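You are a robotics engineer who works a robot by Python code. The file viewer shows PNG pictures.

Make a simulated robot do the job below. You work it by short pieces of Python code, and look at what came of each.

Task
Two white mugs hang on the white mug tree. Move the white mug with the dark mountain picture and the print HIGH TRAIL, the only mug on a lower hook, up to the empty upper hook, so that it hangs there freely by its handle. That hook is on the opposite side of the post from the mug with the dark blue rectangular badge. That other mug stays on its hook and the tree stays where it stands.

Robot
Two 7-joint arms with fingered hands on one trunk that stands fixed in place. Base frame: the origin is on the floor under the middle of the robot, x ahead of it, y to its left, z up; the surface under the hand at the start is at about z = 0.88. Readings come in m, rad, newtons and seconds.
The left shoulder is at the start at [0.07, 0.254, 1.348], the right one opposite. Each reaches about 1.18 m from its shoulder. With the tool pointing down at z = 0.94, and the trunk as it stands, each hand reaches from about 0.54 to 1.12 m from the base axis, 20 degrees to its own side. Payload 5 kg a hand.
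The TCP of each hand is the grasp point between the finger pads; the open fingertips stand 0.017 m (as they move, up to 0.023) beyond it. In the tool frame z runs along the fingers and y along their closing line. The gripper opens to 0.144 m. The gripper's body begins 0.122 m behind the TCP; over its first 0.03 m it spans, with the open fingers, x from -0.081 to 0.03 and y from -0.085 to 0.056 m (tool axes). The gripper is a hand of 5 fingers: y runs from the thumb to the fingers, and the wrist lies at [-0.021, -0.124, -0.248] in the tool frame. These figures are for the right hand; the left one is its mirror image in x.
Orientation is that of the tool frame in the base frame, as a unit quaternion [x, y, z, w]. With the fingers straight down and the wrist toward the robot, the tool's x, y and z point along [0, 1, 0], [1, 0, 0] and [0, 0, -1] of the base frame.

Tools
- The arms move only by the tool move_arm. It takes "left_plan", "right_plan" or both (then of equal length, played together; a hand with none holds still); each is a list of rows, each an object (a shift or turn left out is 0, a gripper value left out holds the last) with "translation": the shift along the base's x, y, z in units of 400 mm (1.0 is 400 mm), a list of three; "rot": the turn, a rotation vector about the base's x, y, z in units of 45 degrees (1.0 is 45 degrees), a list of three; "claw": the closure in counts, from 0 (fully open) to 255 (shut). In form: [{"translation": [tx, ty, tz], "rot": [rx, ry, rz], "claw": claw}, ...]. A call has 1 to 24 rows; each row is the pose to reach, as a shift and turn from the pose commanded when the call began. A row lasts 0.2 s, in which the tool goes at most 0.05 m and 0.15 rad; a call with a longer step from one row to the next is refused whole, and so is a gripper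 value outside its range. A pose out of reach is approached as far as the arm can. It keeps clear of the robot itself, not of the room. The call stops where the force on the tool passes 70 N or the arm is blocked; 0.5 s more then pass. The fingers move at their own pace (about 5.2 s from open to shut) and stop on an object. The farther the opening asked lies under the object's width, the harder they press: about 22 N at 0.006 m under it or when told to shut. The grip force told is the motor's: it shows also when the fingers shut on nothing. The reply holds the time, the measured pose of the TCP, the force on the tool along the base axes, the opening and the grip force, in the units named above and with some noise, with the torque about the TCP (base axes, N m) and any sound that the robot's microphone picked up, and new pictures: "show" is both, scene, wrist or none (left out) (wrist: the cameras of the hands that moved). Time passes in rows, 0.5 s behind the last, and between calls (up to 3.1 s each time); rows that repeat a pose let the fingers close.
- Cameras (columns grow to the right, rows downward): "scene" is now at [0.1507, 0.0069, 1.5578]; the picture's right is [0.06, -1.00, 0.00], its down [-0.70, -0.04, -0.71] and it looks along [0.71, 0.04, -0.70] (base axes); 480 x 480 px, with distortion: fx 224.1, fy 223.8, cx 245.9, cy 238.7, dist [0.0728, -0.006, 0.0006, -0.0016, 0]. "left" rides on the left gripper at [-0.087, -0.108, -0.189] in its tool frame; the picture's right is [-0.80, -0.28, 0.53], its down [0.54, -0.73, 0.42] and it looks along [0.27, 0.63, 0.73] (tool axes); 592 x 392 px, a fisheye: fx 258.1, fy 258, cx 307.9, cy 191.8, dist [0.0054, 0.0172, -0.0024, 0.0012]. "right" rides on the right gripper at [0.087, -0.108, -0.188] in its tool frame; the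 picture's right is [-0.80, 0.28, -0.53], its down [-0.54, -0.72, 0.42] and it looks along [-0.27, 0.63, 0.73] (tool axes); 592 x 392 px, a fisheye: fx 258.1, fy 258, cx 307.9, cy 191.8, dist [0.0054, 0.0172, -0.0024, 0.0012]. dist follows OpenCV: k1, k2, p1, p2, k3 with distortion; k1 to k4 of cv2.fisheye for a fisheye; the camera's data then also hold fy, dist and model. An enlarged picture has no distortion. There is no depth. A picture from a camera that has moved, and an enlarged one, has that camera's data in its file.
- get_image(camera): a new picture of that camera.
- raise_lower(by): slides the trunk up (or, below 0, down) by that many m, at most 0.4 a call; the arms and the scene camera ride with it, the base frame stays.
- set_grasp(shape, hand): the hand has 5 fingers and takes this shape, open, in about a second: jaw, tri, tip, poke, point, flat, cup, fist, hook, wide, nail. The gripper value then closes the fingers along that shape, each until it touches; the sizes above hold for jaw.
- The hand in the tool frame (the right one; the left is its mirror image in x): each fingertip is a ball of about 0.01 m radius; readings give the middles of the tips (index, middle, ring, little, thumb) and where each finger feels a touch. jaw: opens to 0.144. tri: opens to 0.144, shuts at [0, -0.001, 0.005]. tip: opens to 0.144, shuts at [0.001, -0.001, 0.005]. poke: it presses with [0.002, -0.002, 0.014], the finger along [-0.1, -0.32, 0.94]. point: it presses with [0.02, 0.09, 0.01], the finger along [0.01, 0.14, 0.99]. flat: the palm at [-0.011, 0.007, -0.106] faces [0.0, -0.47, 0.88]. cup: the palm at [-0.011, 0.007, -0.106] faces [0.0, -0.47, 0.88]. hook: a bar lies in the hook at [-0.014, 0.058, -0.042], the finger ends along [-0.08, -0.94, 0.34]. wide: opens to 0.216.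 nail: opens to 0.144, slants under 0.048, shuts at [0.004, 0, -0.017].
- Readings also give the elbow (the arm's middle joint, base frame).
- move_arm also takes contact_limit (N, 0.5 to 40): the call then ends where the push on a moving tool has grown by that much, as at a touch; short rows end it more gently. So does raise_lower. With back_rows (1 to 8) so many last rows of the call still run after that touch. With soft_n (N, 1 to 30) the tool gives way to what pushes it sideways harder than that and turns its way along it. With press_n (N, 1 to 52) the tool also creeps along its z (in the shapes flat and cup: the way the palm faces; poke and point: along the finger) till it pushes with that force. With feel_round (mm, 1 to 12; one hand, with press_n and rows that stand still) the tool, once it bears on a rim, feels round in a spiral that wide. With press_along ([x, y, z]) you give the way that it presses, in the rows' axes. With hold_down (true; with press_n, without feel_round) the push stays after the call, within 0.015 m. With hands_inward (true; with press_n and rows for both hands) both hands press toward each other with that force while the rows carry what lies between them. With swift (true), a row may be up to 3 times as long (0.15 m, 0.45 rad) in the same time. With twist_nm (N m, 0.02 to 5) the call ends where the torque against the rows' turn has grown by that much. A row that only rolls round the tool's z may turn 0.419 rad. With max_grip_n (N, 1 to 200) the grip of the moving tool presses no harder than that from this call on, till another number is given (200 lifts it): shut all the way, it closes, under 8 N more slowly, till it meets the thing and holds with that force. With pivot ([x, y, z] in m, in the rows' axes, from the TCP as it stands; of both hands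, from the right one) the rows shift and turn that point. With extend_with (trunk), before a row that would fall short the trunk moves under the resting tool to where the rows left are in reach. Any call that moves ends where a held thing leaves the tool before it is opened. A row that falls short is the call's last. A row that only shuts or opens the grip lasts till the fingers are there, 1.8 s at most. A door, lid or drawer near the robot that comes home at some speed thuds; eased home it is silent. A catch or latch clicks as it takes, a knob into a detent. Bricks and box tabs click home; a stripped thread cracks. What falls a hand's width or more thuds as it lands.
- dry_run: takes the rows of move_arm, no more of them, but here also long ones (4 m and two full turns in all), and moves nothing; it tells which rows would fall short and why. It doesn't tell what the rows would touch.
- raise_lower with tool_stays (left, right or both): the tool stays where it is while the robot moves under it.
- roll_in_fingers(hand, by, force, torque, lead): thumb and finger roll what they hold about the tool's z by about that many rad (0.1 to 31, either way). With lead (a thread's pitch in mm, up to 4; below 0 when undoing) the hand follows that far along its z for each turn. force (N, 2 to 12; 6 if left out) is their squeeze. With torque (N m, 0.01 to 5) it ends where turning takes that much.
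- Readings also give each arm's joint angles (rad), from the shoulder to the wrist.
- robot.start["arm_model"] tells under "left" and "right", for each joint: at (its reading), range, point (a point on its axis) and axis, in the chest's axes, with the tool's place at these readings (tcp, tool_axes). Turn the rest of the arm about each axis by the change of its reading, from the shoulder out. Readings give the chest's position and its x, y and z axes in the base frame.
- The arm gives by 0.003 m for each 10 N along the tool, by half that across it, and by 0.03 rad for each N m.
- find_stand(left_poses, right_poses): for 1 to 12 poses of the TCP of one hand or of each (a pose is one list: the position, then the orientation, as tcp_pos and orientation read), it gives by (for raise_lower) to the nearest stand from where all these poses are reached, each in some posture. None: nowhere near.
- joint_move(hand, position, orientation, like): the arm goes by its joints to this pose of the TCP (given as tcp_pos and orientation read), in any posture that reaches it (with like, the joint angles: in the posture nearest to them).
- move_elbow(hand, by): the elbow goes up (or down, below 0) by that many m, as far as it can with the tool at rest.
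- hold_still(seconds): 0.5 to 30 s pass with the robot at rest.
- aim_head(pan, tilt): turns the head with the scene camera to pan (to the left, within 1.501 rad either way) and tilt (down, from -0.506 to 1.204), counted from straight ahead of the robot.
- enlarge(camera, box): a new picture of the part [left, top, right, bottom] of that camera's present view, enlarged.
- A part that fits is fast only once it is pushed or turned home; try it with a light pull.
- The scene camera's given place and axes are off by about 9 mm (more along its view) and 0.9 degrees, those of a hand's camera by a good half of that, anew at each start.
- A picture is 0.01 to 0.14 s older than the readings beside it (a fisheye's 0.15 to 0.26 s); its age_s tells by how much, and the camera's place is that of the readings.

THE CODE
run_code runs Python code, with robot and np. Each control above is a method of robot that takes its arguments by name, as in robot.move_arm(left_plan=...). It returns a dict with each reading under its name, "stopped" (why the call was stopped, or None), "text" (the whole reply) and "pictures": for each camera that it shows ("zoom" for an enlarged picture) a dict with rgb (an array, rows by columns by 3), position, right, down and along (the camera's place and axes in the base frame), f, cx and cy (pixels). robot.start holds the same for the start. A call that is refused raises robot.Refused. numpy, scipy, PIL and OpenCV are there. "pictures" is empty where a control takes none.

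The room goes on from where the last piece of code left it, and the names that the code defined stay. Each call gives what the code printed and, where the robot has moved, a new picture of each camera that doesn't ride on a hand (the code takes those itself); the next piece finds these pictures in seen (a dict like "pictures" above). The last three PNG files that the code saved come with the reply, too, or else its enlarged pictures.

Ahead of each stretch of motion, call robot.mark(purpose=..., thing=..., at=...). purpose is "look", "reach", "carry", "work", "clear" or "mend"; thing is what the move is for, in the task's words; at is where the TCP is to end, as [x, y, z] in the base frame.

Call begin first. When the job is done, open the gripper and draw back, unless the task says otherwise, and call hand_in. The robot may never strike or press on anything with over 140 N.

Request:
begin()

```text
The code runs in /workdir/runs/start0.
time: 0.0
left_tcp_pos: [0.7143, 0.4316, 1.3386]
left_orientation: [0.706, 0.708, -0.001, 0.0]
left_wrist_force: [0.6, 0.0, -0.4]
left_wrist_torque: [0.01, 0.01, 0.0]
left_finger_gap: 0.1437
left_grip_force: 0.1
left_shape: jaw
left_fingertips: [[-0.009, 0.0812, 0.0051], [0.0167, 0.0817, 0.0061], [0.0389, 0.0829, -0.0006], [0.0603, 0.0798, -0.0257], [0.0002, -0.0836, 0.0033]]
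left_joint angles: [1.115, 0.824, -0.271, 1.848, 0.97, -1.997, 0.426]
left_elbow: [0.3758, 0.5929, 1.2354]
right_tcp_pos: [0.8107, -0.1913, 1.2811]
right_orientation: [0.707, 0.707, 0.0, 0.0]
right_wrist_force: [-0.6, 1.0, -0.5]
right_wrist_torque: [0.03, 0.0, -0.01]
right_finger_gap: 0.1439
right_grip_force: 0.1
right_shape: jaw
right_fingertips: [[0.0092, 0.082, 0.0048], [-0.0158, 0.0824, 0.0069], [-0.0395, 0.0824, 0.0004], [-0.0612, 0.0803, -0.0254], [-0.0001, -0.0837, 0.0031]]
right_joint angles: [1.232, 0.49, -0.634, 1.735, 0.747, -1.904, 0.675]
right_elbow: [0.4766, -0.4574, 1.2351]
trunk travel left (down, up): [-0.445, 0.495]
chest position: [0.008, 0.0007, 1.3478]
chest axes: [[1.0, 0.0004, -0.0062], [-0.0004, 1.0, -0.001], [0.0062, 0.001, 1.0]]
head pan, tilt: [0.058, 0.77]
at 0 s; pictures: scene
```

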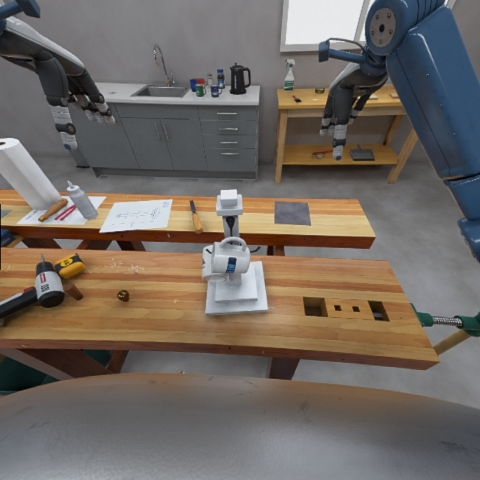

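```python
from PIL import Image
import cv2, os
print(robot.start.keys())
print(robot.start['arm_model'])
def save(p,name,scale=1):
    im=Image.fromarray(np.asarray(p['rgb']).astype(np.uint8))
    if scale!=1: im=im.resize((int(im.width*scale),int(im.height*scale)),Image.LANCZOS)
    im.save(name)
def info(p): return {k:(v if k!='rgb' else np.asarray(v).shape) for k,v in p.items()}
r=robot.enlarge(camera='scene',box=[165,180,305,320])
Z0=r['pictures']['zoom'];print(info(Z0)); save(Z0,'z0.png')
L0=robot.get_image(camera='left')['pictures']['left']; save(L0,'l0.png',2); print(info(L0))
R0=robot.get_image(camera='right')['pictures']['right']; save(R0,'r0.png',2); print(info(R0))
S0=robot.start['pictures']['scene']; print(info(S0))
```

```text
dict_keys(['stopped', 'text', 'time', 'left_tcp_pos', 'left_orientation', 'left_wrist_force', 'left_wrist_torque', 'left_finger_gap', 'left_grip_force', 'left_shape', 'left_fingertips', 'left_joint angles', 'left_elbow', 'right_tcp_pos', 'right_orientation', 'right_wrist_force', 'right_wrist_torque', 'right_finger_gap', 'right_grip_force', 'right_shape', 'right_fingertips', 'right_joint angles', 'right_elbow', 'trunk travel left (down, up)', 'chest position', 'chest axes', 'head pan, tilt', 'pictures', 'arm_model'])
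{'left': {'at': [1.11492, 0.82362, -0.27122, 1.84865, 0.97005, -1.99613, 0.42569], 'range': [[-1.15192, 2.96706], [-0.40143, 2.56563], [-2.56563, 2.56563], [0.03491, 2.51327], [-2.86234, 2.86234], [-2.00713, 2.00713], [-3.00197, 3.00197]], 'point': [[0.0617, 0.1703, 0.001], [0.0617, 0.2523, 0.0011], [0.1476, 0.3554, -0.0403], [0.369, 0.5894, -0.1093], [0.4515, 0.5603, 0.0034], [0.5705, 0.4495, 0.2481], [0.6041, 0.4496, 0.2045]], 'axis': [[0.0, -1.0, -0.001], [0.4347, -0.0009, 0.9006], [-0.612, -0.7339, 0.2947], [0.52, -0.6542, -0.5492], [-0.4051, 0.3771, -0.8329], [-0.3264, -0.9106, -0.2535], [-0.6107, -0.0015, 0.7918]], 'slides': [False, False, False, False, False, False, False], 'tcp': [0.6976, 0.4286, 0.0012], 'tool_axes': [[-0.0006, 1.0, 0.0015], [0.9999, 0.0006, 0.0112], [0.0112, 0.0015, -0.9999]]}, 'right': {'at': [1.23273, 0.49079, -0.63268, 1.73433, 0.7477, -1.9045, 0.67562], 'range': [[-1.15192, 2.96706], [-0.40143, 2.56563], [-2.56563, 2.56563], [0.03491, 2.51327], [-2.86234, 2.86234], [-2.00713, 2.00713], [-3.00197, 3.00197]], 'point': [[0.0617, -0.1731, 0.0007], [0.0617, -0.2551, 0.0006], [0.1787, -0.3212, -0.0398], [0.4704, -0.4572, -0.1105], [0.5553, -0.3889, -0.0185], [0.668, -0.2154, 0.1901], [0.7016, -0.2154, 0.1465]], 'axis': [[0.0, -1.0, -0.001], [-0.3259, 0.001, -0.9454], [0.8338, -0.471, -0.2879], [-0.1666, -0.7119, 0.6822], [0.3834, 0.5906, 0.71], [0.4955, -0.7803, 0.3815], [0.6109, 0.0008, -0.7917]], 'slides': [False, False, False, False, False, False, False], 'tcp': [0.7951, -0.1939, -0.0567], 'tool_axes': [[-0.0005, 1.0, 0.0006], [0.9999, 0.0004, 0.0114], [0.0114, 0.0006, -0.9999]]}}
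{'position': array([0.1507, 0.0069, 1.5578]), 'right': array([ 5.780e-02, -9.983e-01,  7.000e-04]), 'down': array([-0.6992, -0.041 , -0.7138]), 'along': array([ 0.7126,  0.0408, -0.7004]), 'f': 773.8, 'cx': 276.5, 'cy': 201.7, 'age_s': 0.044, 'rgb': (480, 480, 3)}
{'position': array([0.6078, 0.3439, 1.5272]), 'right': array([-0.284 , -0.7967, -0.5335]), 'down': array([-0.7263,  0.542 , -0.4228]), 'along': array([ 0.626 ,  0.2674, -0.7326]), 'f': 258.1, 'cx': 307.9, 'cy': 191.8, 'fy': 258.0, 'dist': array([ 0.0054,  0.0172, -0.0024,  0.0012]), 'model': 'fisheye', 'age_s': 0.2, 'rgb': (392, 592, 3)}
{'position': array([ 0.7024, -0.1022,  1.4701]), 'right': array([ 0.2849, -0.795 ,  0.5355]), 'down': array([-0.7256, -0.5439, -0.4213]), 'along': array([ 0.6263, -0.2685, -0.7319]), 'f': 258.1, 'cx': 307.9, 'cy': 191.8, 'fy': 258.0, 'dist': array([ 0.0054,  0.0172, -0.0024,  0.0012]), 'model': 'fisheye', 'age_s': 0.185, 'rgb': (392, 592, 3)}
{'position': array([0.1507, 0.0069, 1.5578]), 'right': array([ 5.780e-02, -9.983e-01,  7.000e-04]), 'down': array([-0.6992, -0.041 , -0.7138]), 'along': array([ 0.7126,  0.0408, -0.7004]), 'f': 224.1, 'cx': 245.9, 'cy': 238.7, 'fy': 223.8, 'dist': array([ 0.0728, -0.006 ,  0.0006, -0.0016,  0.    ]), 'model': 'radial', 'age_s': 0.044, 'rgb': (480, 480, 3)}
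at 0 s; pictures: z0.png, l0.png, r0.png
```

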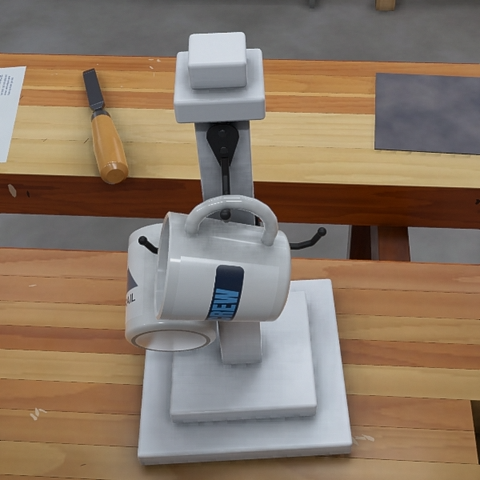

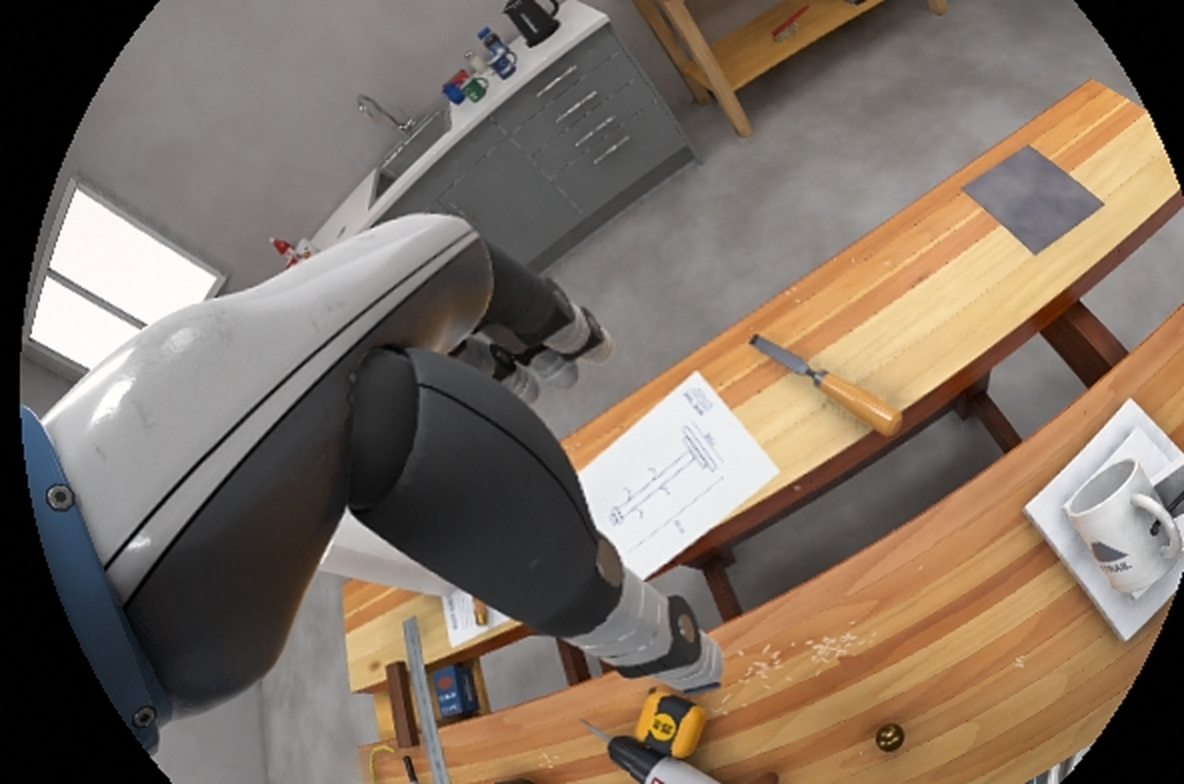

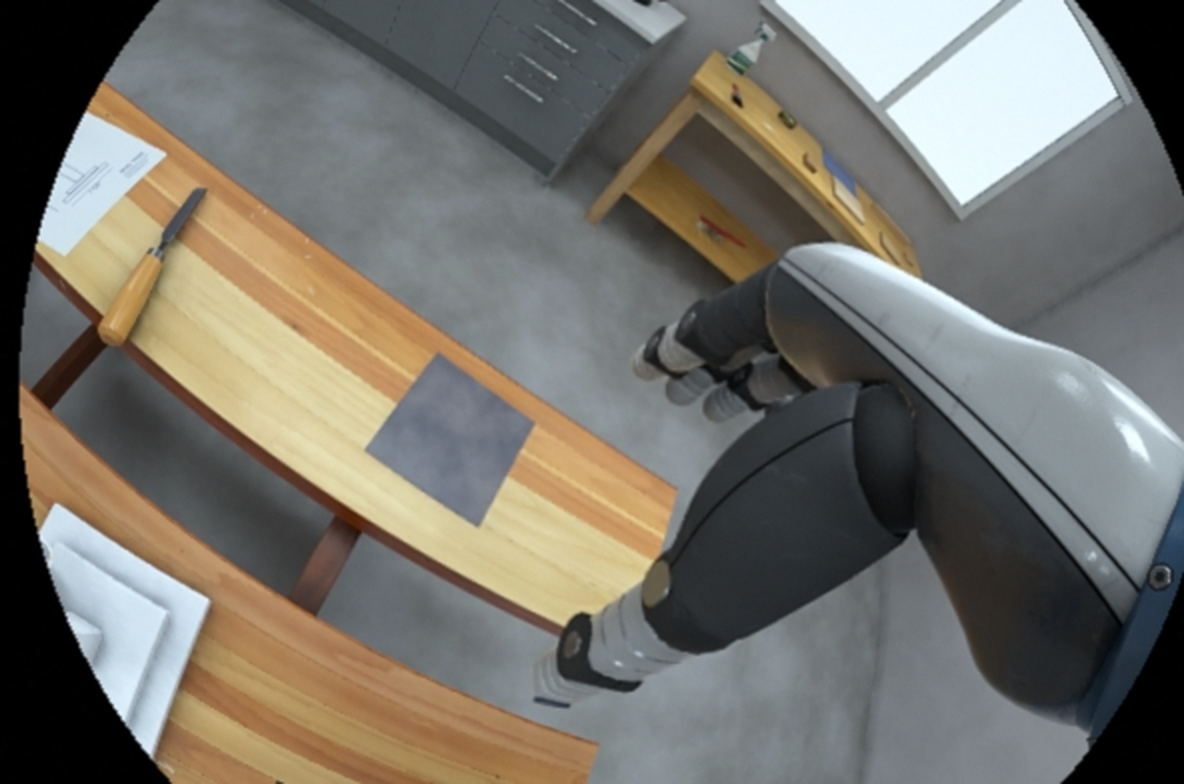

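```python
Z1=robot.enlarge(camera='scene',box=[190,215,270,295])['pictures']['zoom'];print(info(Z1)); save(Z1,'z1.png',2)
ZL=robot.enlarge(camera='left',box=[492,200,592,320])['pictures']['zoom'];print(info(ZL)); save(ZL,'zl.png',2)
ZP=robot.enlarge(camera='left',box=[290,180,400,290])['pictures']['zoom'];print(info(ZP)); save(ZP,'zp.png',2)
```

```text
{'position': array([0.1507, 0.0069, 1.5578]), 'right': array([ 5.780e-02, -9.983e-01,  7.000e-04]), 'down': array([-0.6992, -0.041 , -0.7138]), 'along': array([ 0.7126,  0.0408, -0.7004]), 'f': 1347.9, 'cx': 334.5, 'cy': 142.5, 'age_s': 0.044, 'rgb': (480, 480, 3)}
{'position': array([0.6078, 0.3439, 1.5272]), 'right': array([-0.284 , -0.7967, -0.5335]), 'down': array([-0.7263,  0.542 , -0.4228]), 'along': array([ 0.626 ,  0.2674, -0.7326]), 'f': 281.1, 'cx': -10.9, 'cy': -10.9, 'age_s': 0.2, 'rgb': (592, 592, 3)}
{'position': array([0.6078, 0.3439, 1.5272]), 'right': array([-0.284 , -0.7967, -0.5335]), 'down': array([-0.7263,  0.542 , -0.4228]), 'along': array([ 0.626 ,  0.2674, -0.7326]), 'f': 1270.5, 'cx': 93.3, 'cy': 60.5, 'age_s': 0.2, 'rgb': (592, 592, 3)}
at 0 s; pictures: z1.png, zl.png, zp.png
```

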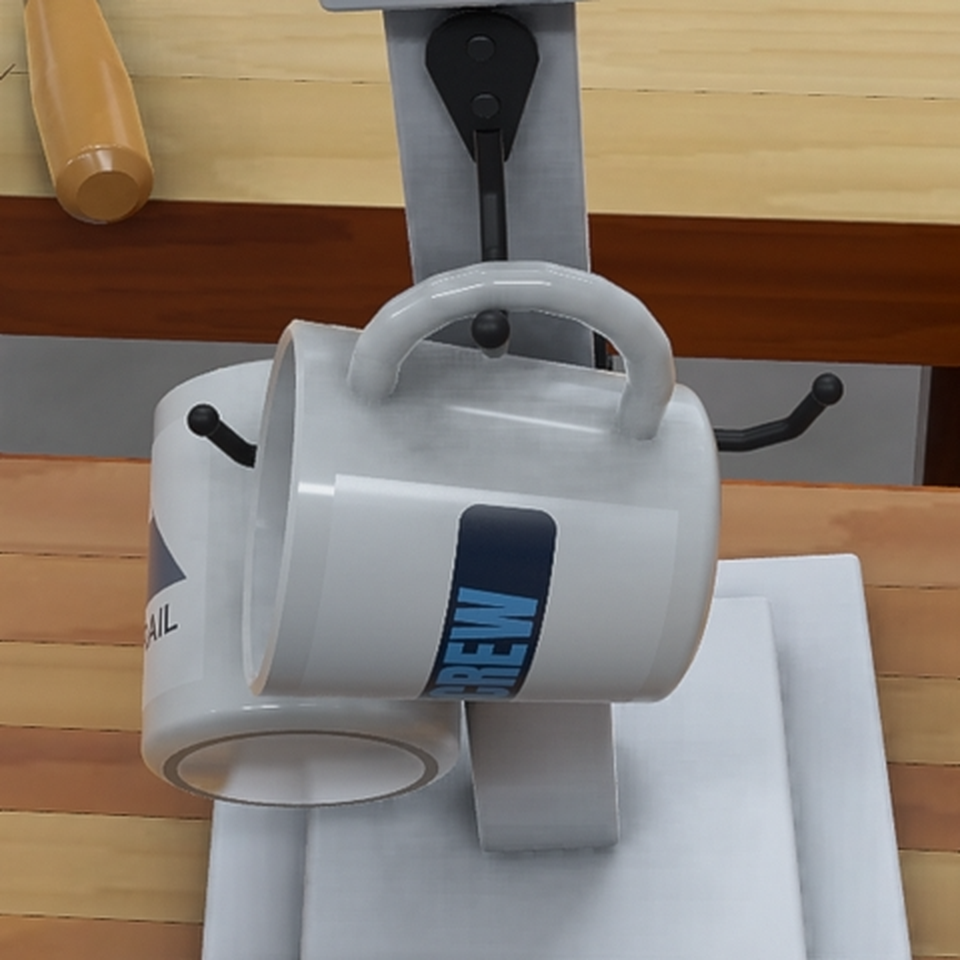

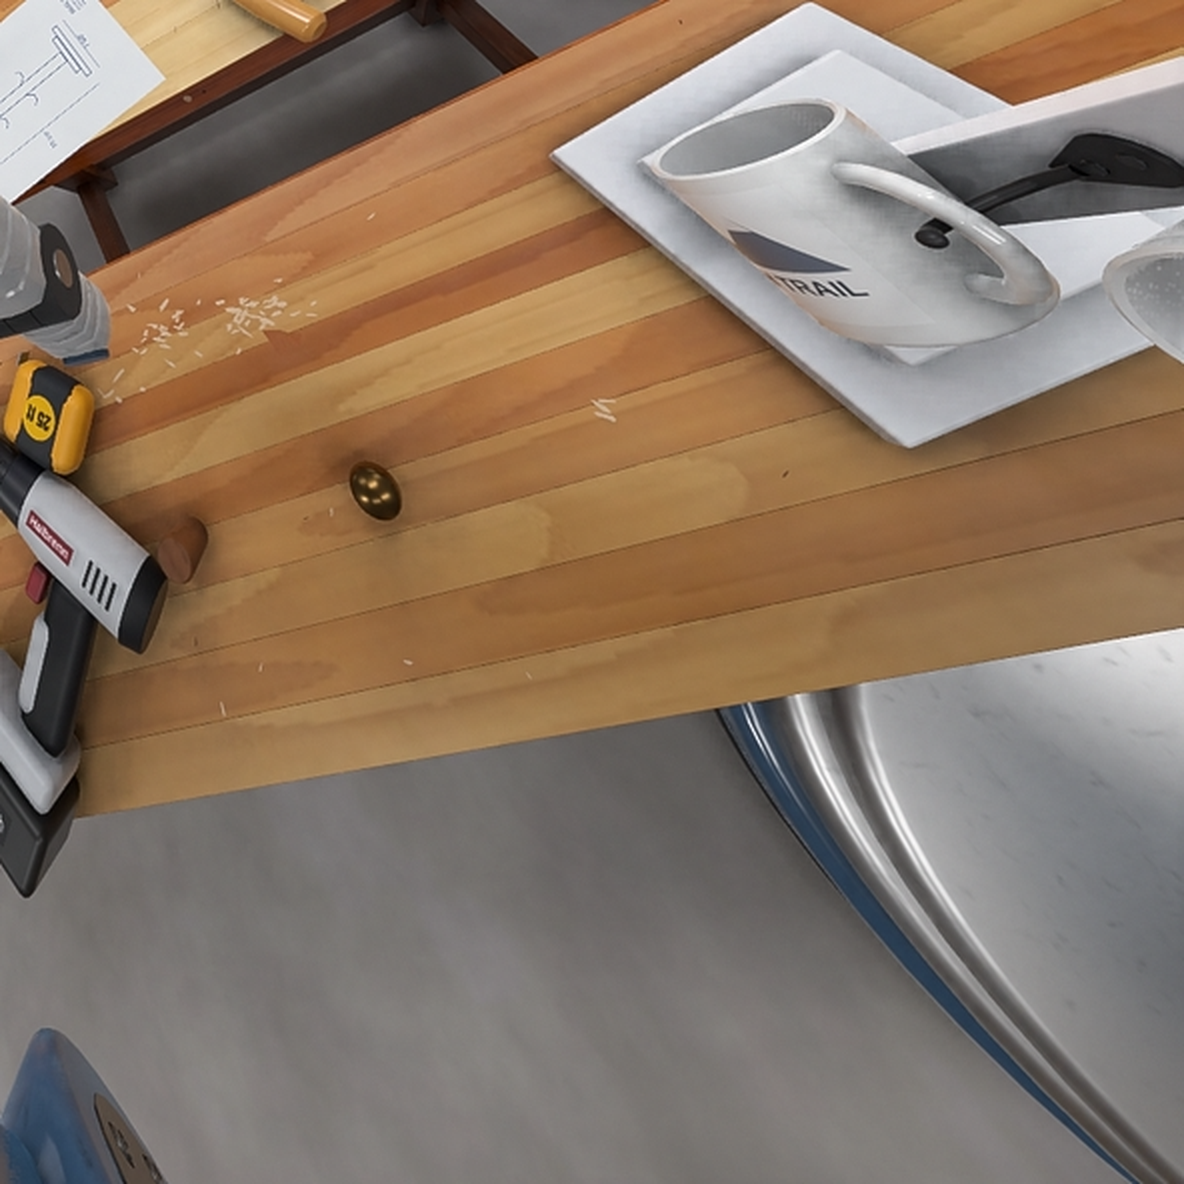

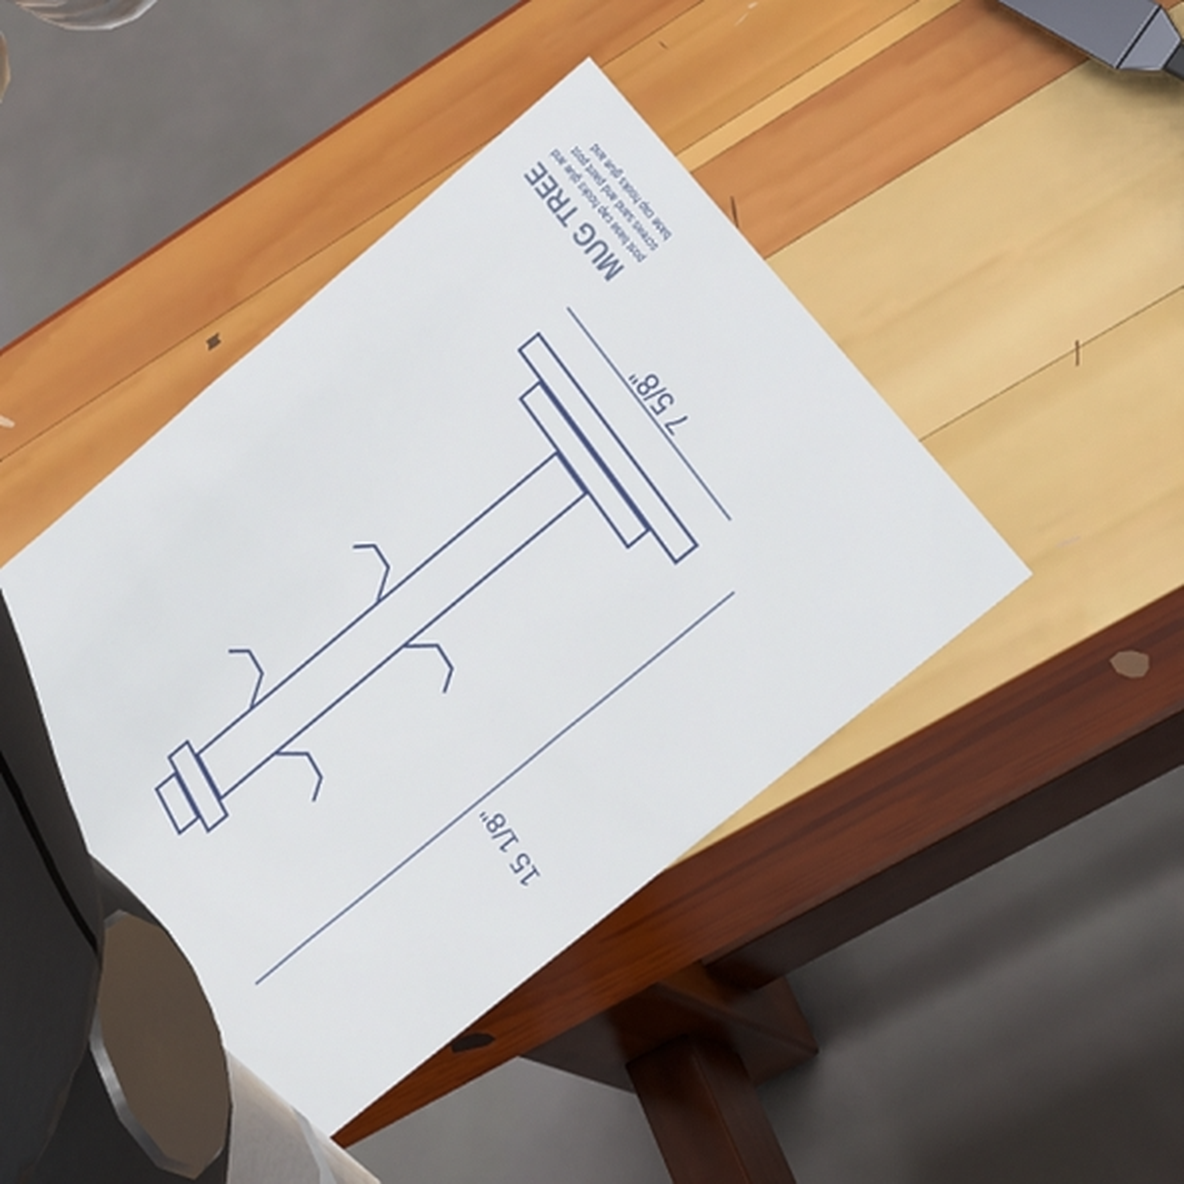

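```python
ZL2=robot.enlarge(camera='left',box=[525,215,592,300])['pictures']['zoom'];print(info(ZL2)); save(ZL2,'zl2.png',2)
ZR=robot.enlarge(camera='right',box=[10,240,120,392])['pictures']['zoom'];print(info(ZR)); save(ZR,'zr.png',2)
Z2=robot.enlarge(camera='scene',box=[190,180,270,260])['pictures']['zoom'];print(info(Z2)); save(Z2,'z2.png',2)
```

```text
{'position': array([0.6078, 0.3439, 1.5272]), 'right': array([-0.284 , -0.7967, -0.5335]), 'down': array([-0.7263,  0.542 , -0.4228]), 'along': array([ 0.626 ,  0.2674, -0.7326]), 'f': 292.0, 'cx': -34.5, 'cy': -34.5, 'age_s': 0.2, 'rgb': (592, 592, 3)}
{'position': array([ 0.7024, -0.1022,  1.4701]), 'right': array([ 0.2849, -0.795 ,  0.5355]), 'down': array([-0.7256, -0.5439, -0.4213]), 'along': array([ 0.6263, -0.2685, -0.7319]), 'f': 309.1, 'cx': 662.8, 'cy': -71.1, 'age_s': 0.185, 'rgb': (592, 592, 3)}
{'position': array([0.1507, 0.0069, 1.5578]), 'right': array([ 5.780e-02, -9.983e-01,  7.000e-04]), 'down': array([-0.6992, -0.041 , -0.7138]), 'along': array([ 0.7126,  0.0408, -0.7004]), 'f': 1349.2, 'cx': 334.7, 'cy': 351.9, 'age_s': 0.044, 'rgb': (480, 480, 3)}
at 0 s; pictures: zl2.png, zr.png, z2.png
```

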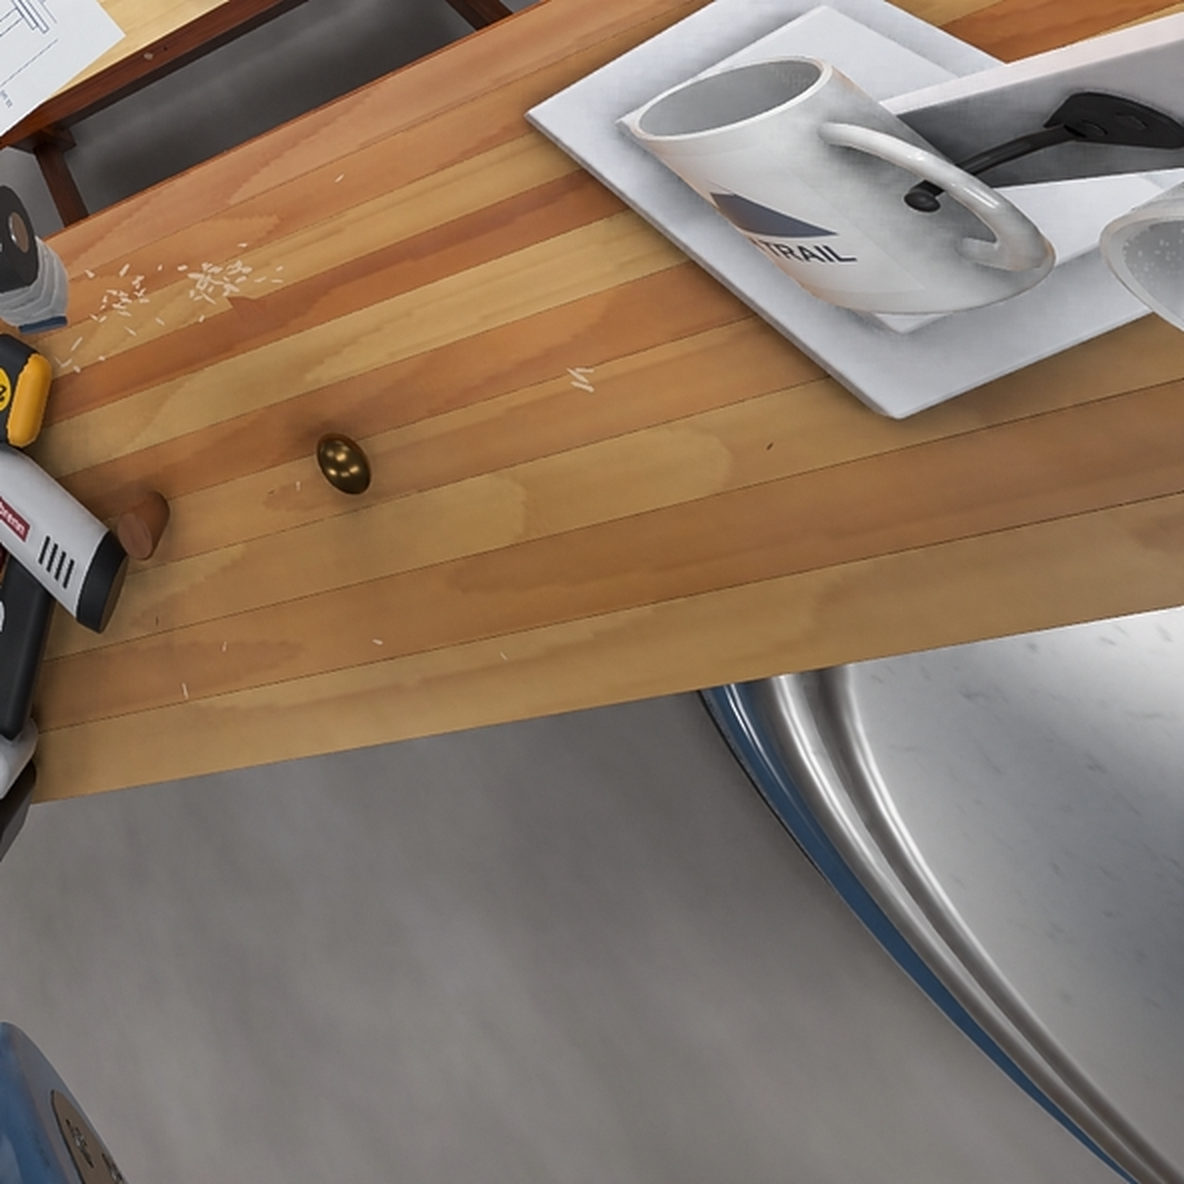

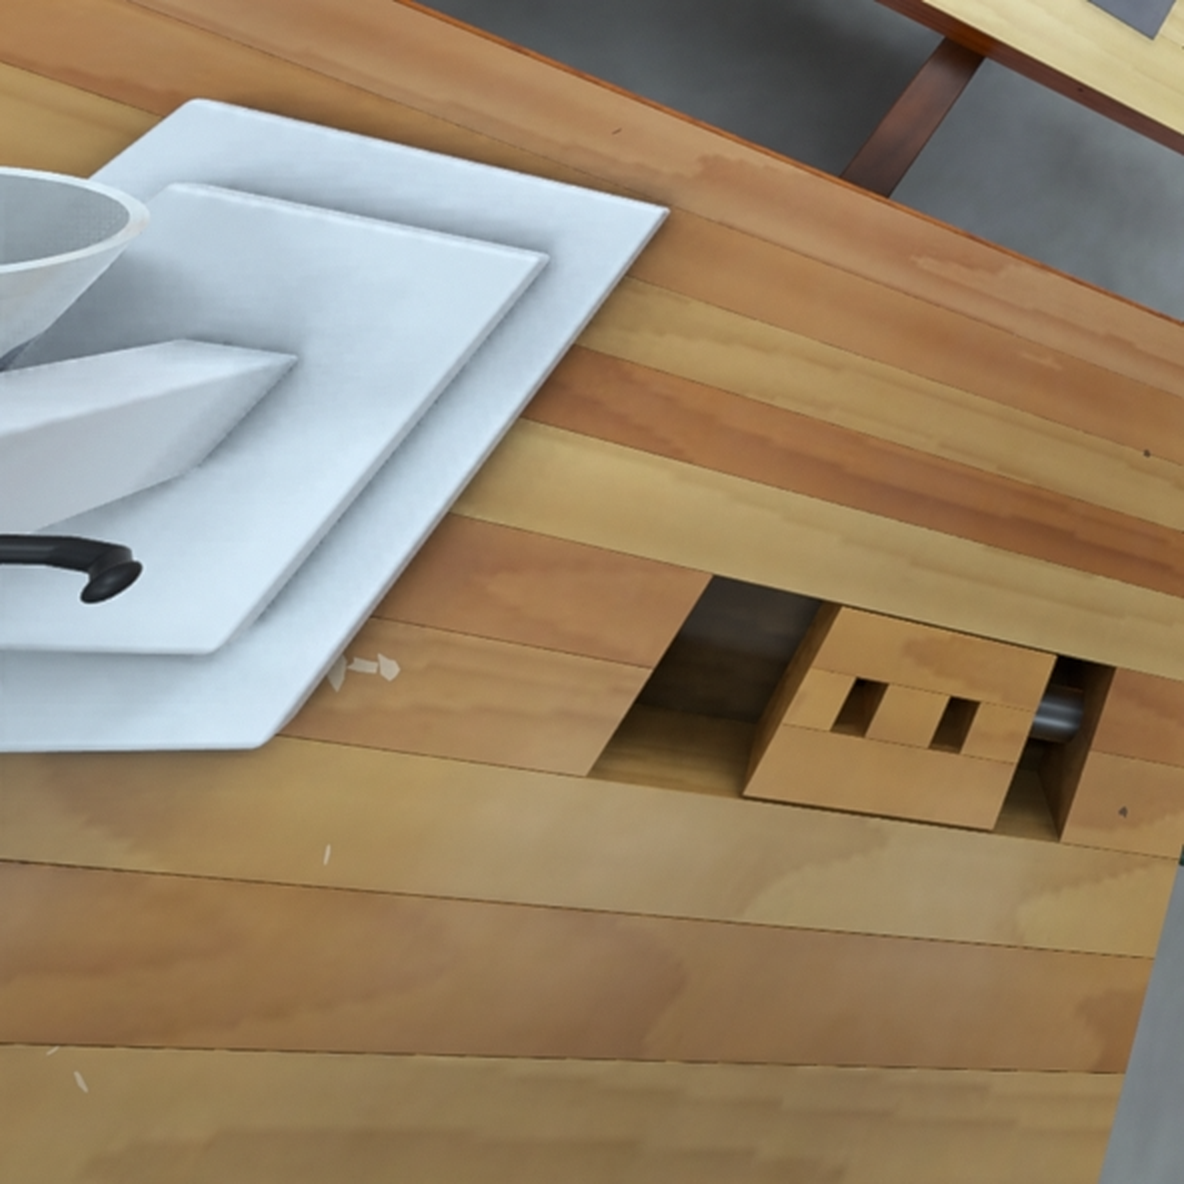

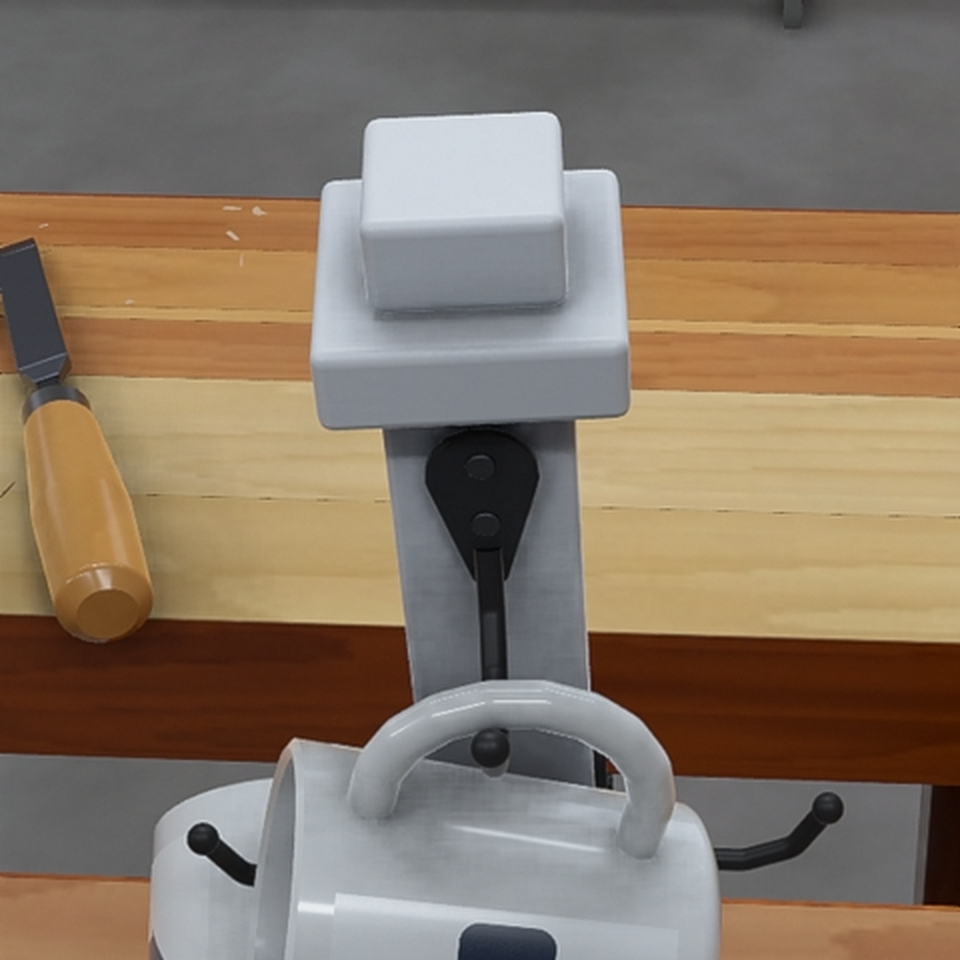

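```python
from scipy.spatial.transform import Rotation as Rot
from scipy.optimize import least_squares
np.set_printoptions(precision=4,suppress=True)
def Rcam(p): 
    M=np.array([p['right'],p['down'],p['along']],float).T
    U,_,Vt=np.linalg.svd(M); return U@Vt
def ray(p,u,v,s=1):
    u=(u+0.5)/s-0.5; v=(v+0.5)/s-0.5
    x=(u-p['cx'])/p['f']; y=(v-p['cy'])/p.get('fy',p['f'])
    if p.get('model')=='fisheye':
        td=np.hypot(x,y); k=p['dist']; t=td
        for _ in range(20): t=td/(1+k[0]*t**2+k[1]*t**4+k[2]*t**6+k[3]*t**8)
        d=np.array([x/td*np.sin(t),y/td*np.sin(t),np.cos(t)])
    elif p.get('model')=='radial':
        K=np.array([[p['f'],0,p['cx']],[0,p['fy'],p['cy']],[0,0,1]])
        q=cv2.undistortPoints(np.array([[[u,v]]],float),K,np.array(p['dist']))[0,0]; d=np.array([q[0],q[1],1])
    else: d=np.array([x,y,1.])
    d=Rcam(p)@d; return np.array(p['position'],float),d/np.linalg.norm(d)
def proj(p,X,s=1):
    X=np.atleast_2d(X); c=(X-np.array(p['position']))@Rcam(p)
    if p.get('model')=='fisheye':
        r=np.hypot(c[:,0],c[:,1]); t=np.arctan2(r,c[:,2]); k=p['dist']
        td=t*(1+k[0]*t**2+k[1]*t**4+k[2]*t**6+k[3]*t**8); x=c[:,0]/r*td; y=c[:,1]/r*td
    elif p.get('model')=='radial':
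        q=cv2.projectPoints(c,np.zeros(3),np.zeros(3),np.eye(3),np.array(p['dist']))[0][:,0]; x,y=q.T
    else: x=c[:,0]/c[:,2]; y=c[:,1]/c[:,2]
    uv=np.c_[x*p['f']+p['cx'],y*p.get('fy',p['f'])+p['cy']]
    return (uv+0.5)*s-0.5
def tri(*rays):
    A=np.zeros((3,3));b=np.zeros(3)
    for o,d in rays:
        M=np.eye(3)-np.outer(d,d);A+=M;b+=M@o
    X=np.linalg.solve(A,b)
    return X,[round(float(np.linalg.norm(np.cross(X-o,d))),4) for o,d in rays]
def atz(r,z): o,d=r; return o+d*(z-o[2])/d[2]
print('NL',tri(ray(Z0,138,457),ray(ZL,910,446,2)))
print('NR',tri(ray(Z0,352,446),ray(ZR,258,747,2)))
print('FR',tri(ray(Z0,331,280),ray(ZR,668,208,2),ray(ZL,808,1,2)))
print('FL',tri(ray(ZR,195,99,2),ray(ZL,551,155,2)))
print('tipL',tri(ray(Z1,203,420,2),ray(ZL,932,237,2)))
print('tipR',tri(ray(Z1,827,389,2),ray(ZR,111,581,2)))
Z3=robot.enlarge(camera='scene',box=[196,245,276,325])['pictures']['zoom'];print(info(Z3)); save(Z3,'z3.png',2)
def crop(p,box,name,s):
    im=Image.fromarray(np.asarray(p['rgb']).astype(np.uint8)).crop(box)
    im=im.resize((im.width*s,im.height*s),Image.BICUBIC); im.save(name)
crop(ZL,(262,0,592,240),'zlc.png',4)
```

```text
NL (array([0.4712, 0.1523, 0.9151]), [0.0051, 0.0051])
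NR (array([ 0.4865, -0.0329,  0.9364]), [0.0071, 0.0071])
FR (array([ 0.6757, -0.0108,  0.9253]), [0.0102, 0.0059, 0.0069])
FL (array([0.6526, 0.1829, 0.9221]), [0.0021, 0.0021])
tipL (array([0.5658, 0.143 , 1.0958]), [0.0048, 0.0048])
tipR (array([ 0.5776, -0.0014,  1.1086]), [0.0037, 0.0037])
{'position': array([0.1507, 0.0069, 1.5578]), 'right': array([ 0.0578, -0.9983,  0.0007]), 'down': array([-0.6992, -0.041 , -0.7138]), 'along': array([ 0.7126,  0.0408, -0.7004]), 'f': 1347.9, 'cx': 298.8, 'cy': -35.9, 'age_s': 0.044, 'rgb': (480, 480, 3)}
at 0 s; pictures: z3.png, zlc.png
```

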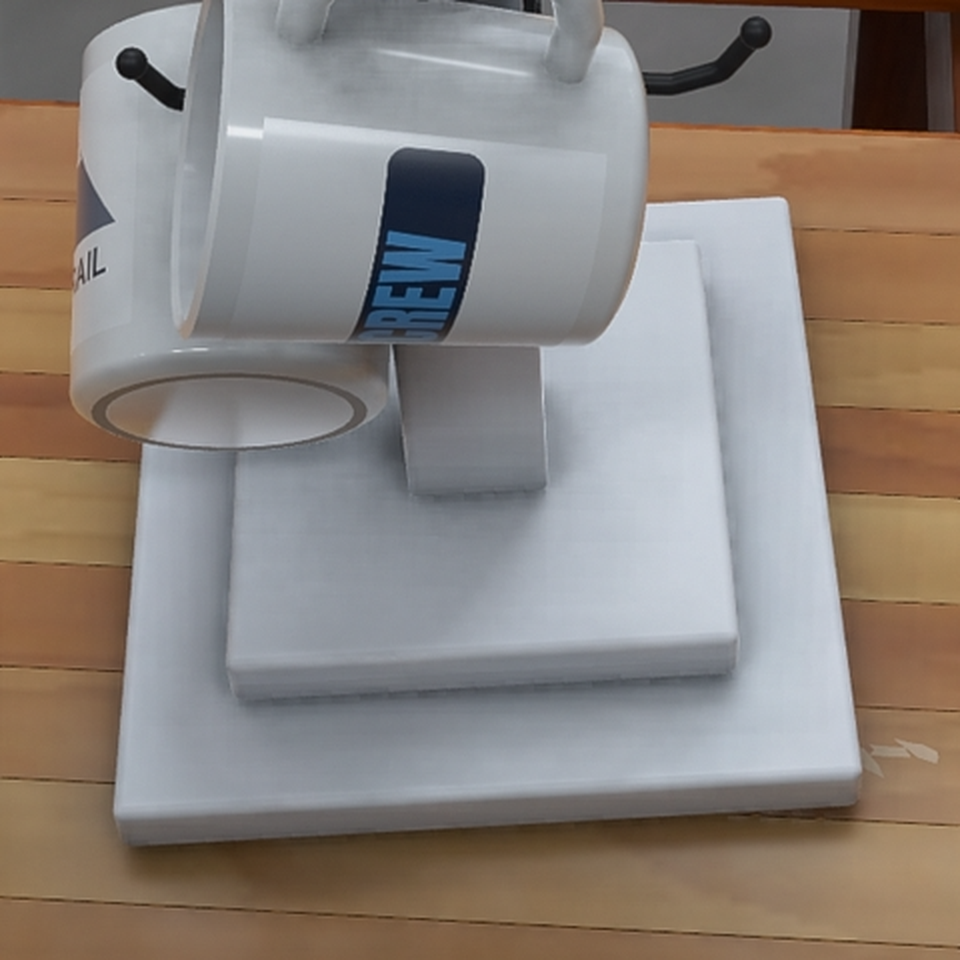

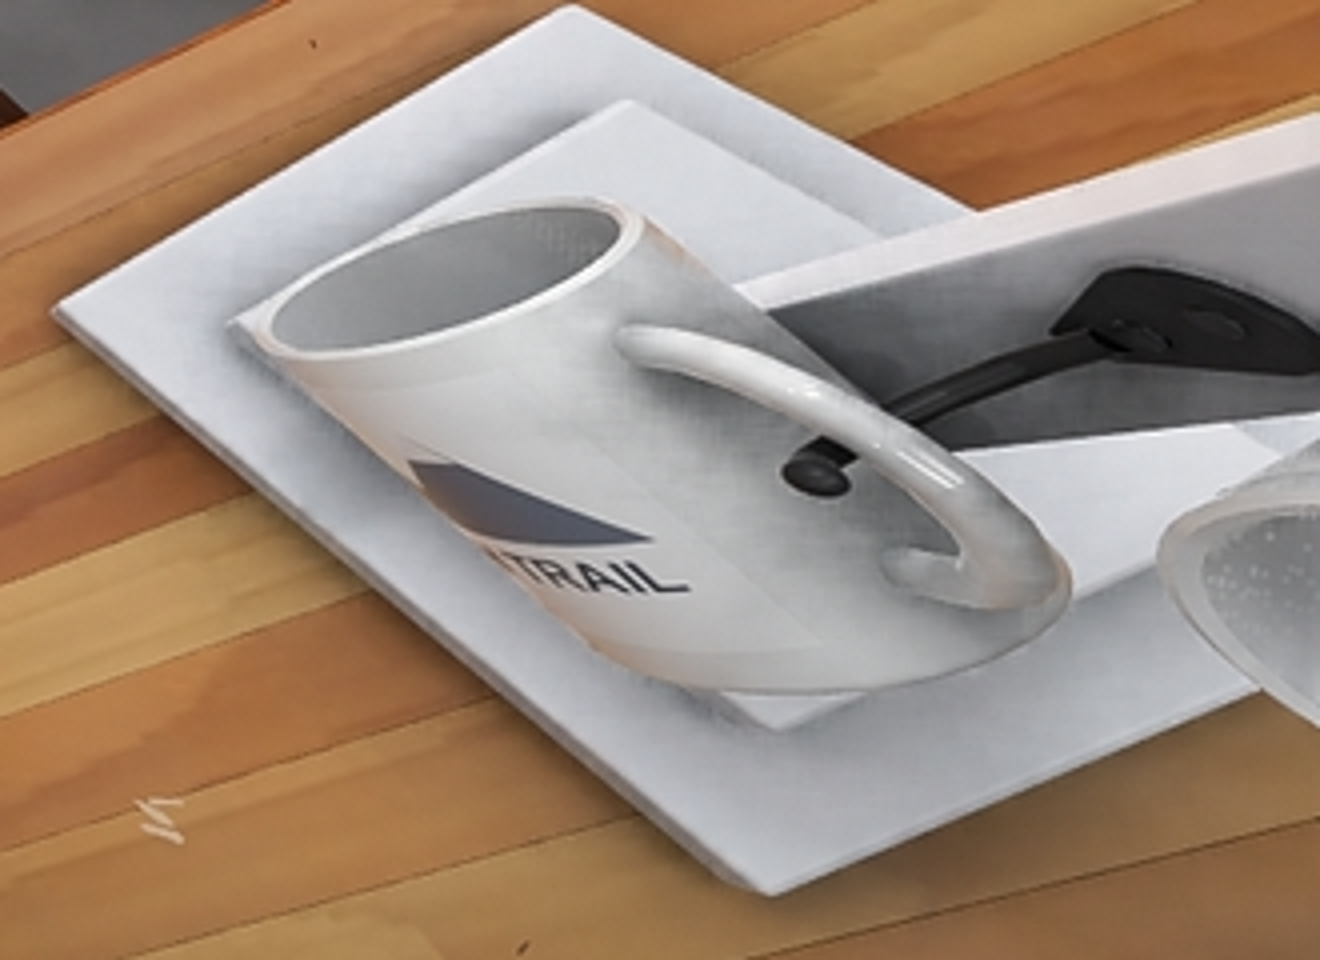

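```python
def enl(cam,box): return robot.enlarge(camera=cam,box=box)['pictures']['zoom']
Sa=enl('scene',[95,170,205,280]); Sb=enl('scene',[262,190,402,330])
Lb=enl('left',[470,60,560,135]); Rb=enl('right',[175,170,275,270]); Ra=enl('right',[15,50,125,180])
def tile(ps,name,s=2):
    ims=[Image.fromarray(np.asarray(p['rgb']).astype(np.uint8)) for p in ps]
    ims=[i.resize((int(i.width*s),int(i.height*s)),Image.LANCZOS) for i in ims]
    W=sum(i.width for i in ims);H=max(i.height for i in ims);o=Image.new('RGB',(W,H));x=0
    for i in ims:o.paste(i,(x,0));x+=i.width
    o.save(name)
save(Sa,'sa.png',2);save(Sb,'sb.png',2);tile([Lb,Rb,Ra],'t.png',1)
```

```text
at 0 s; pictures: sa.png, sb.png, t.png
```

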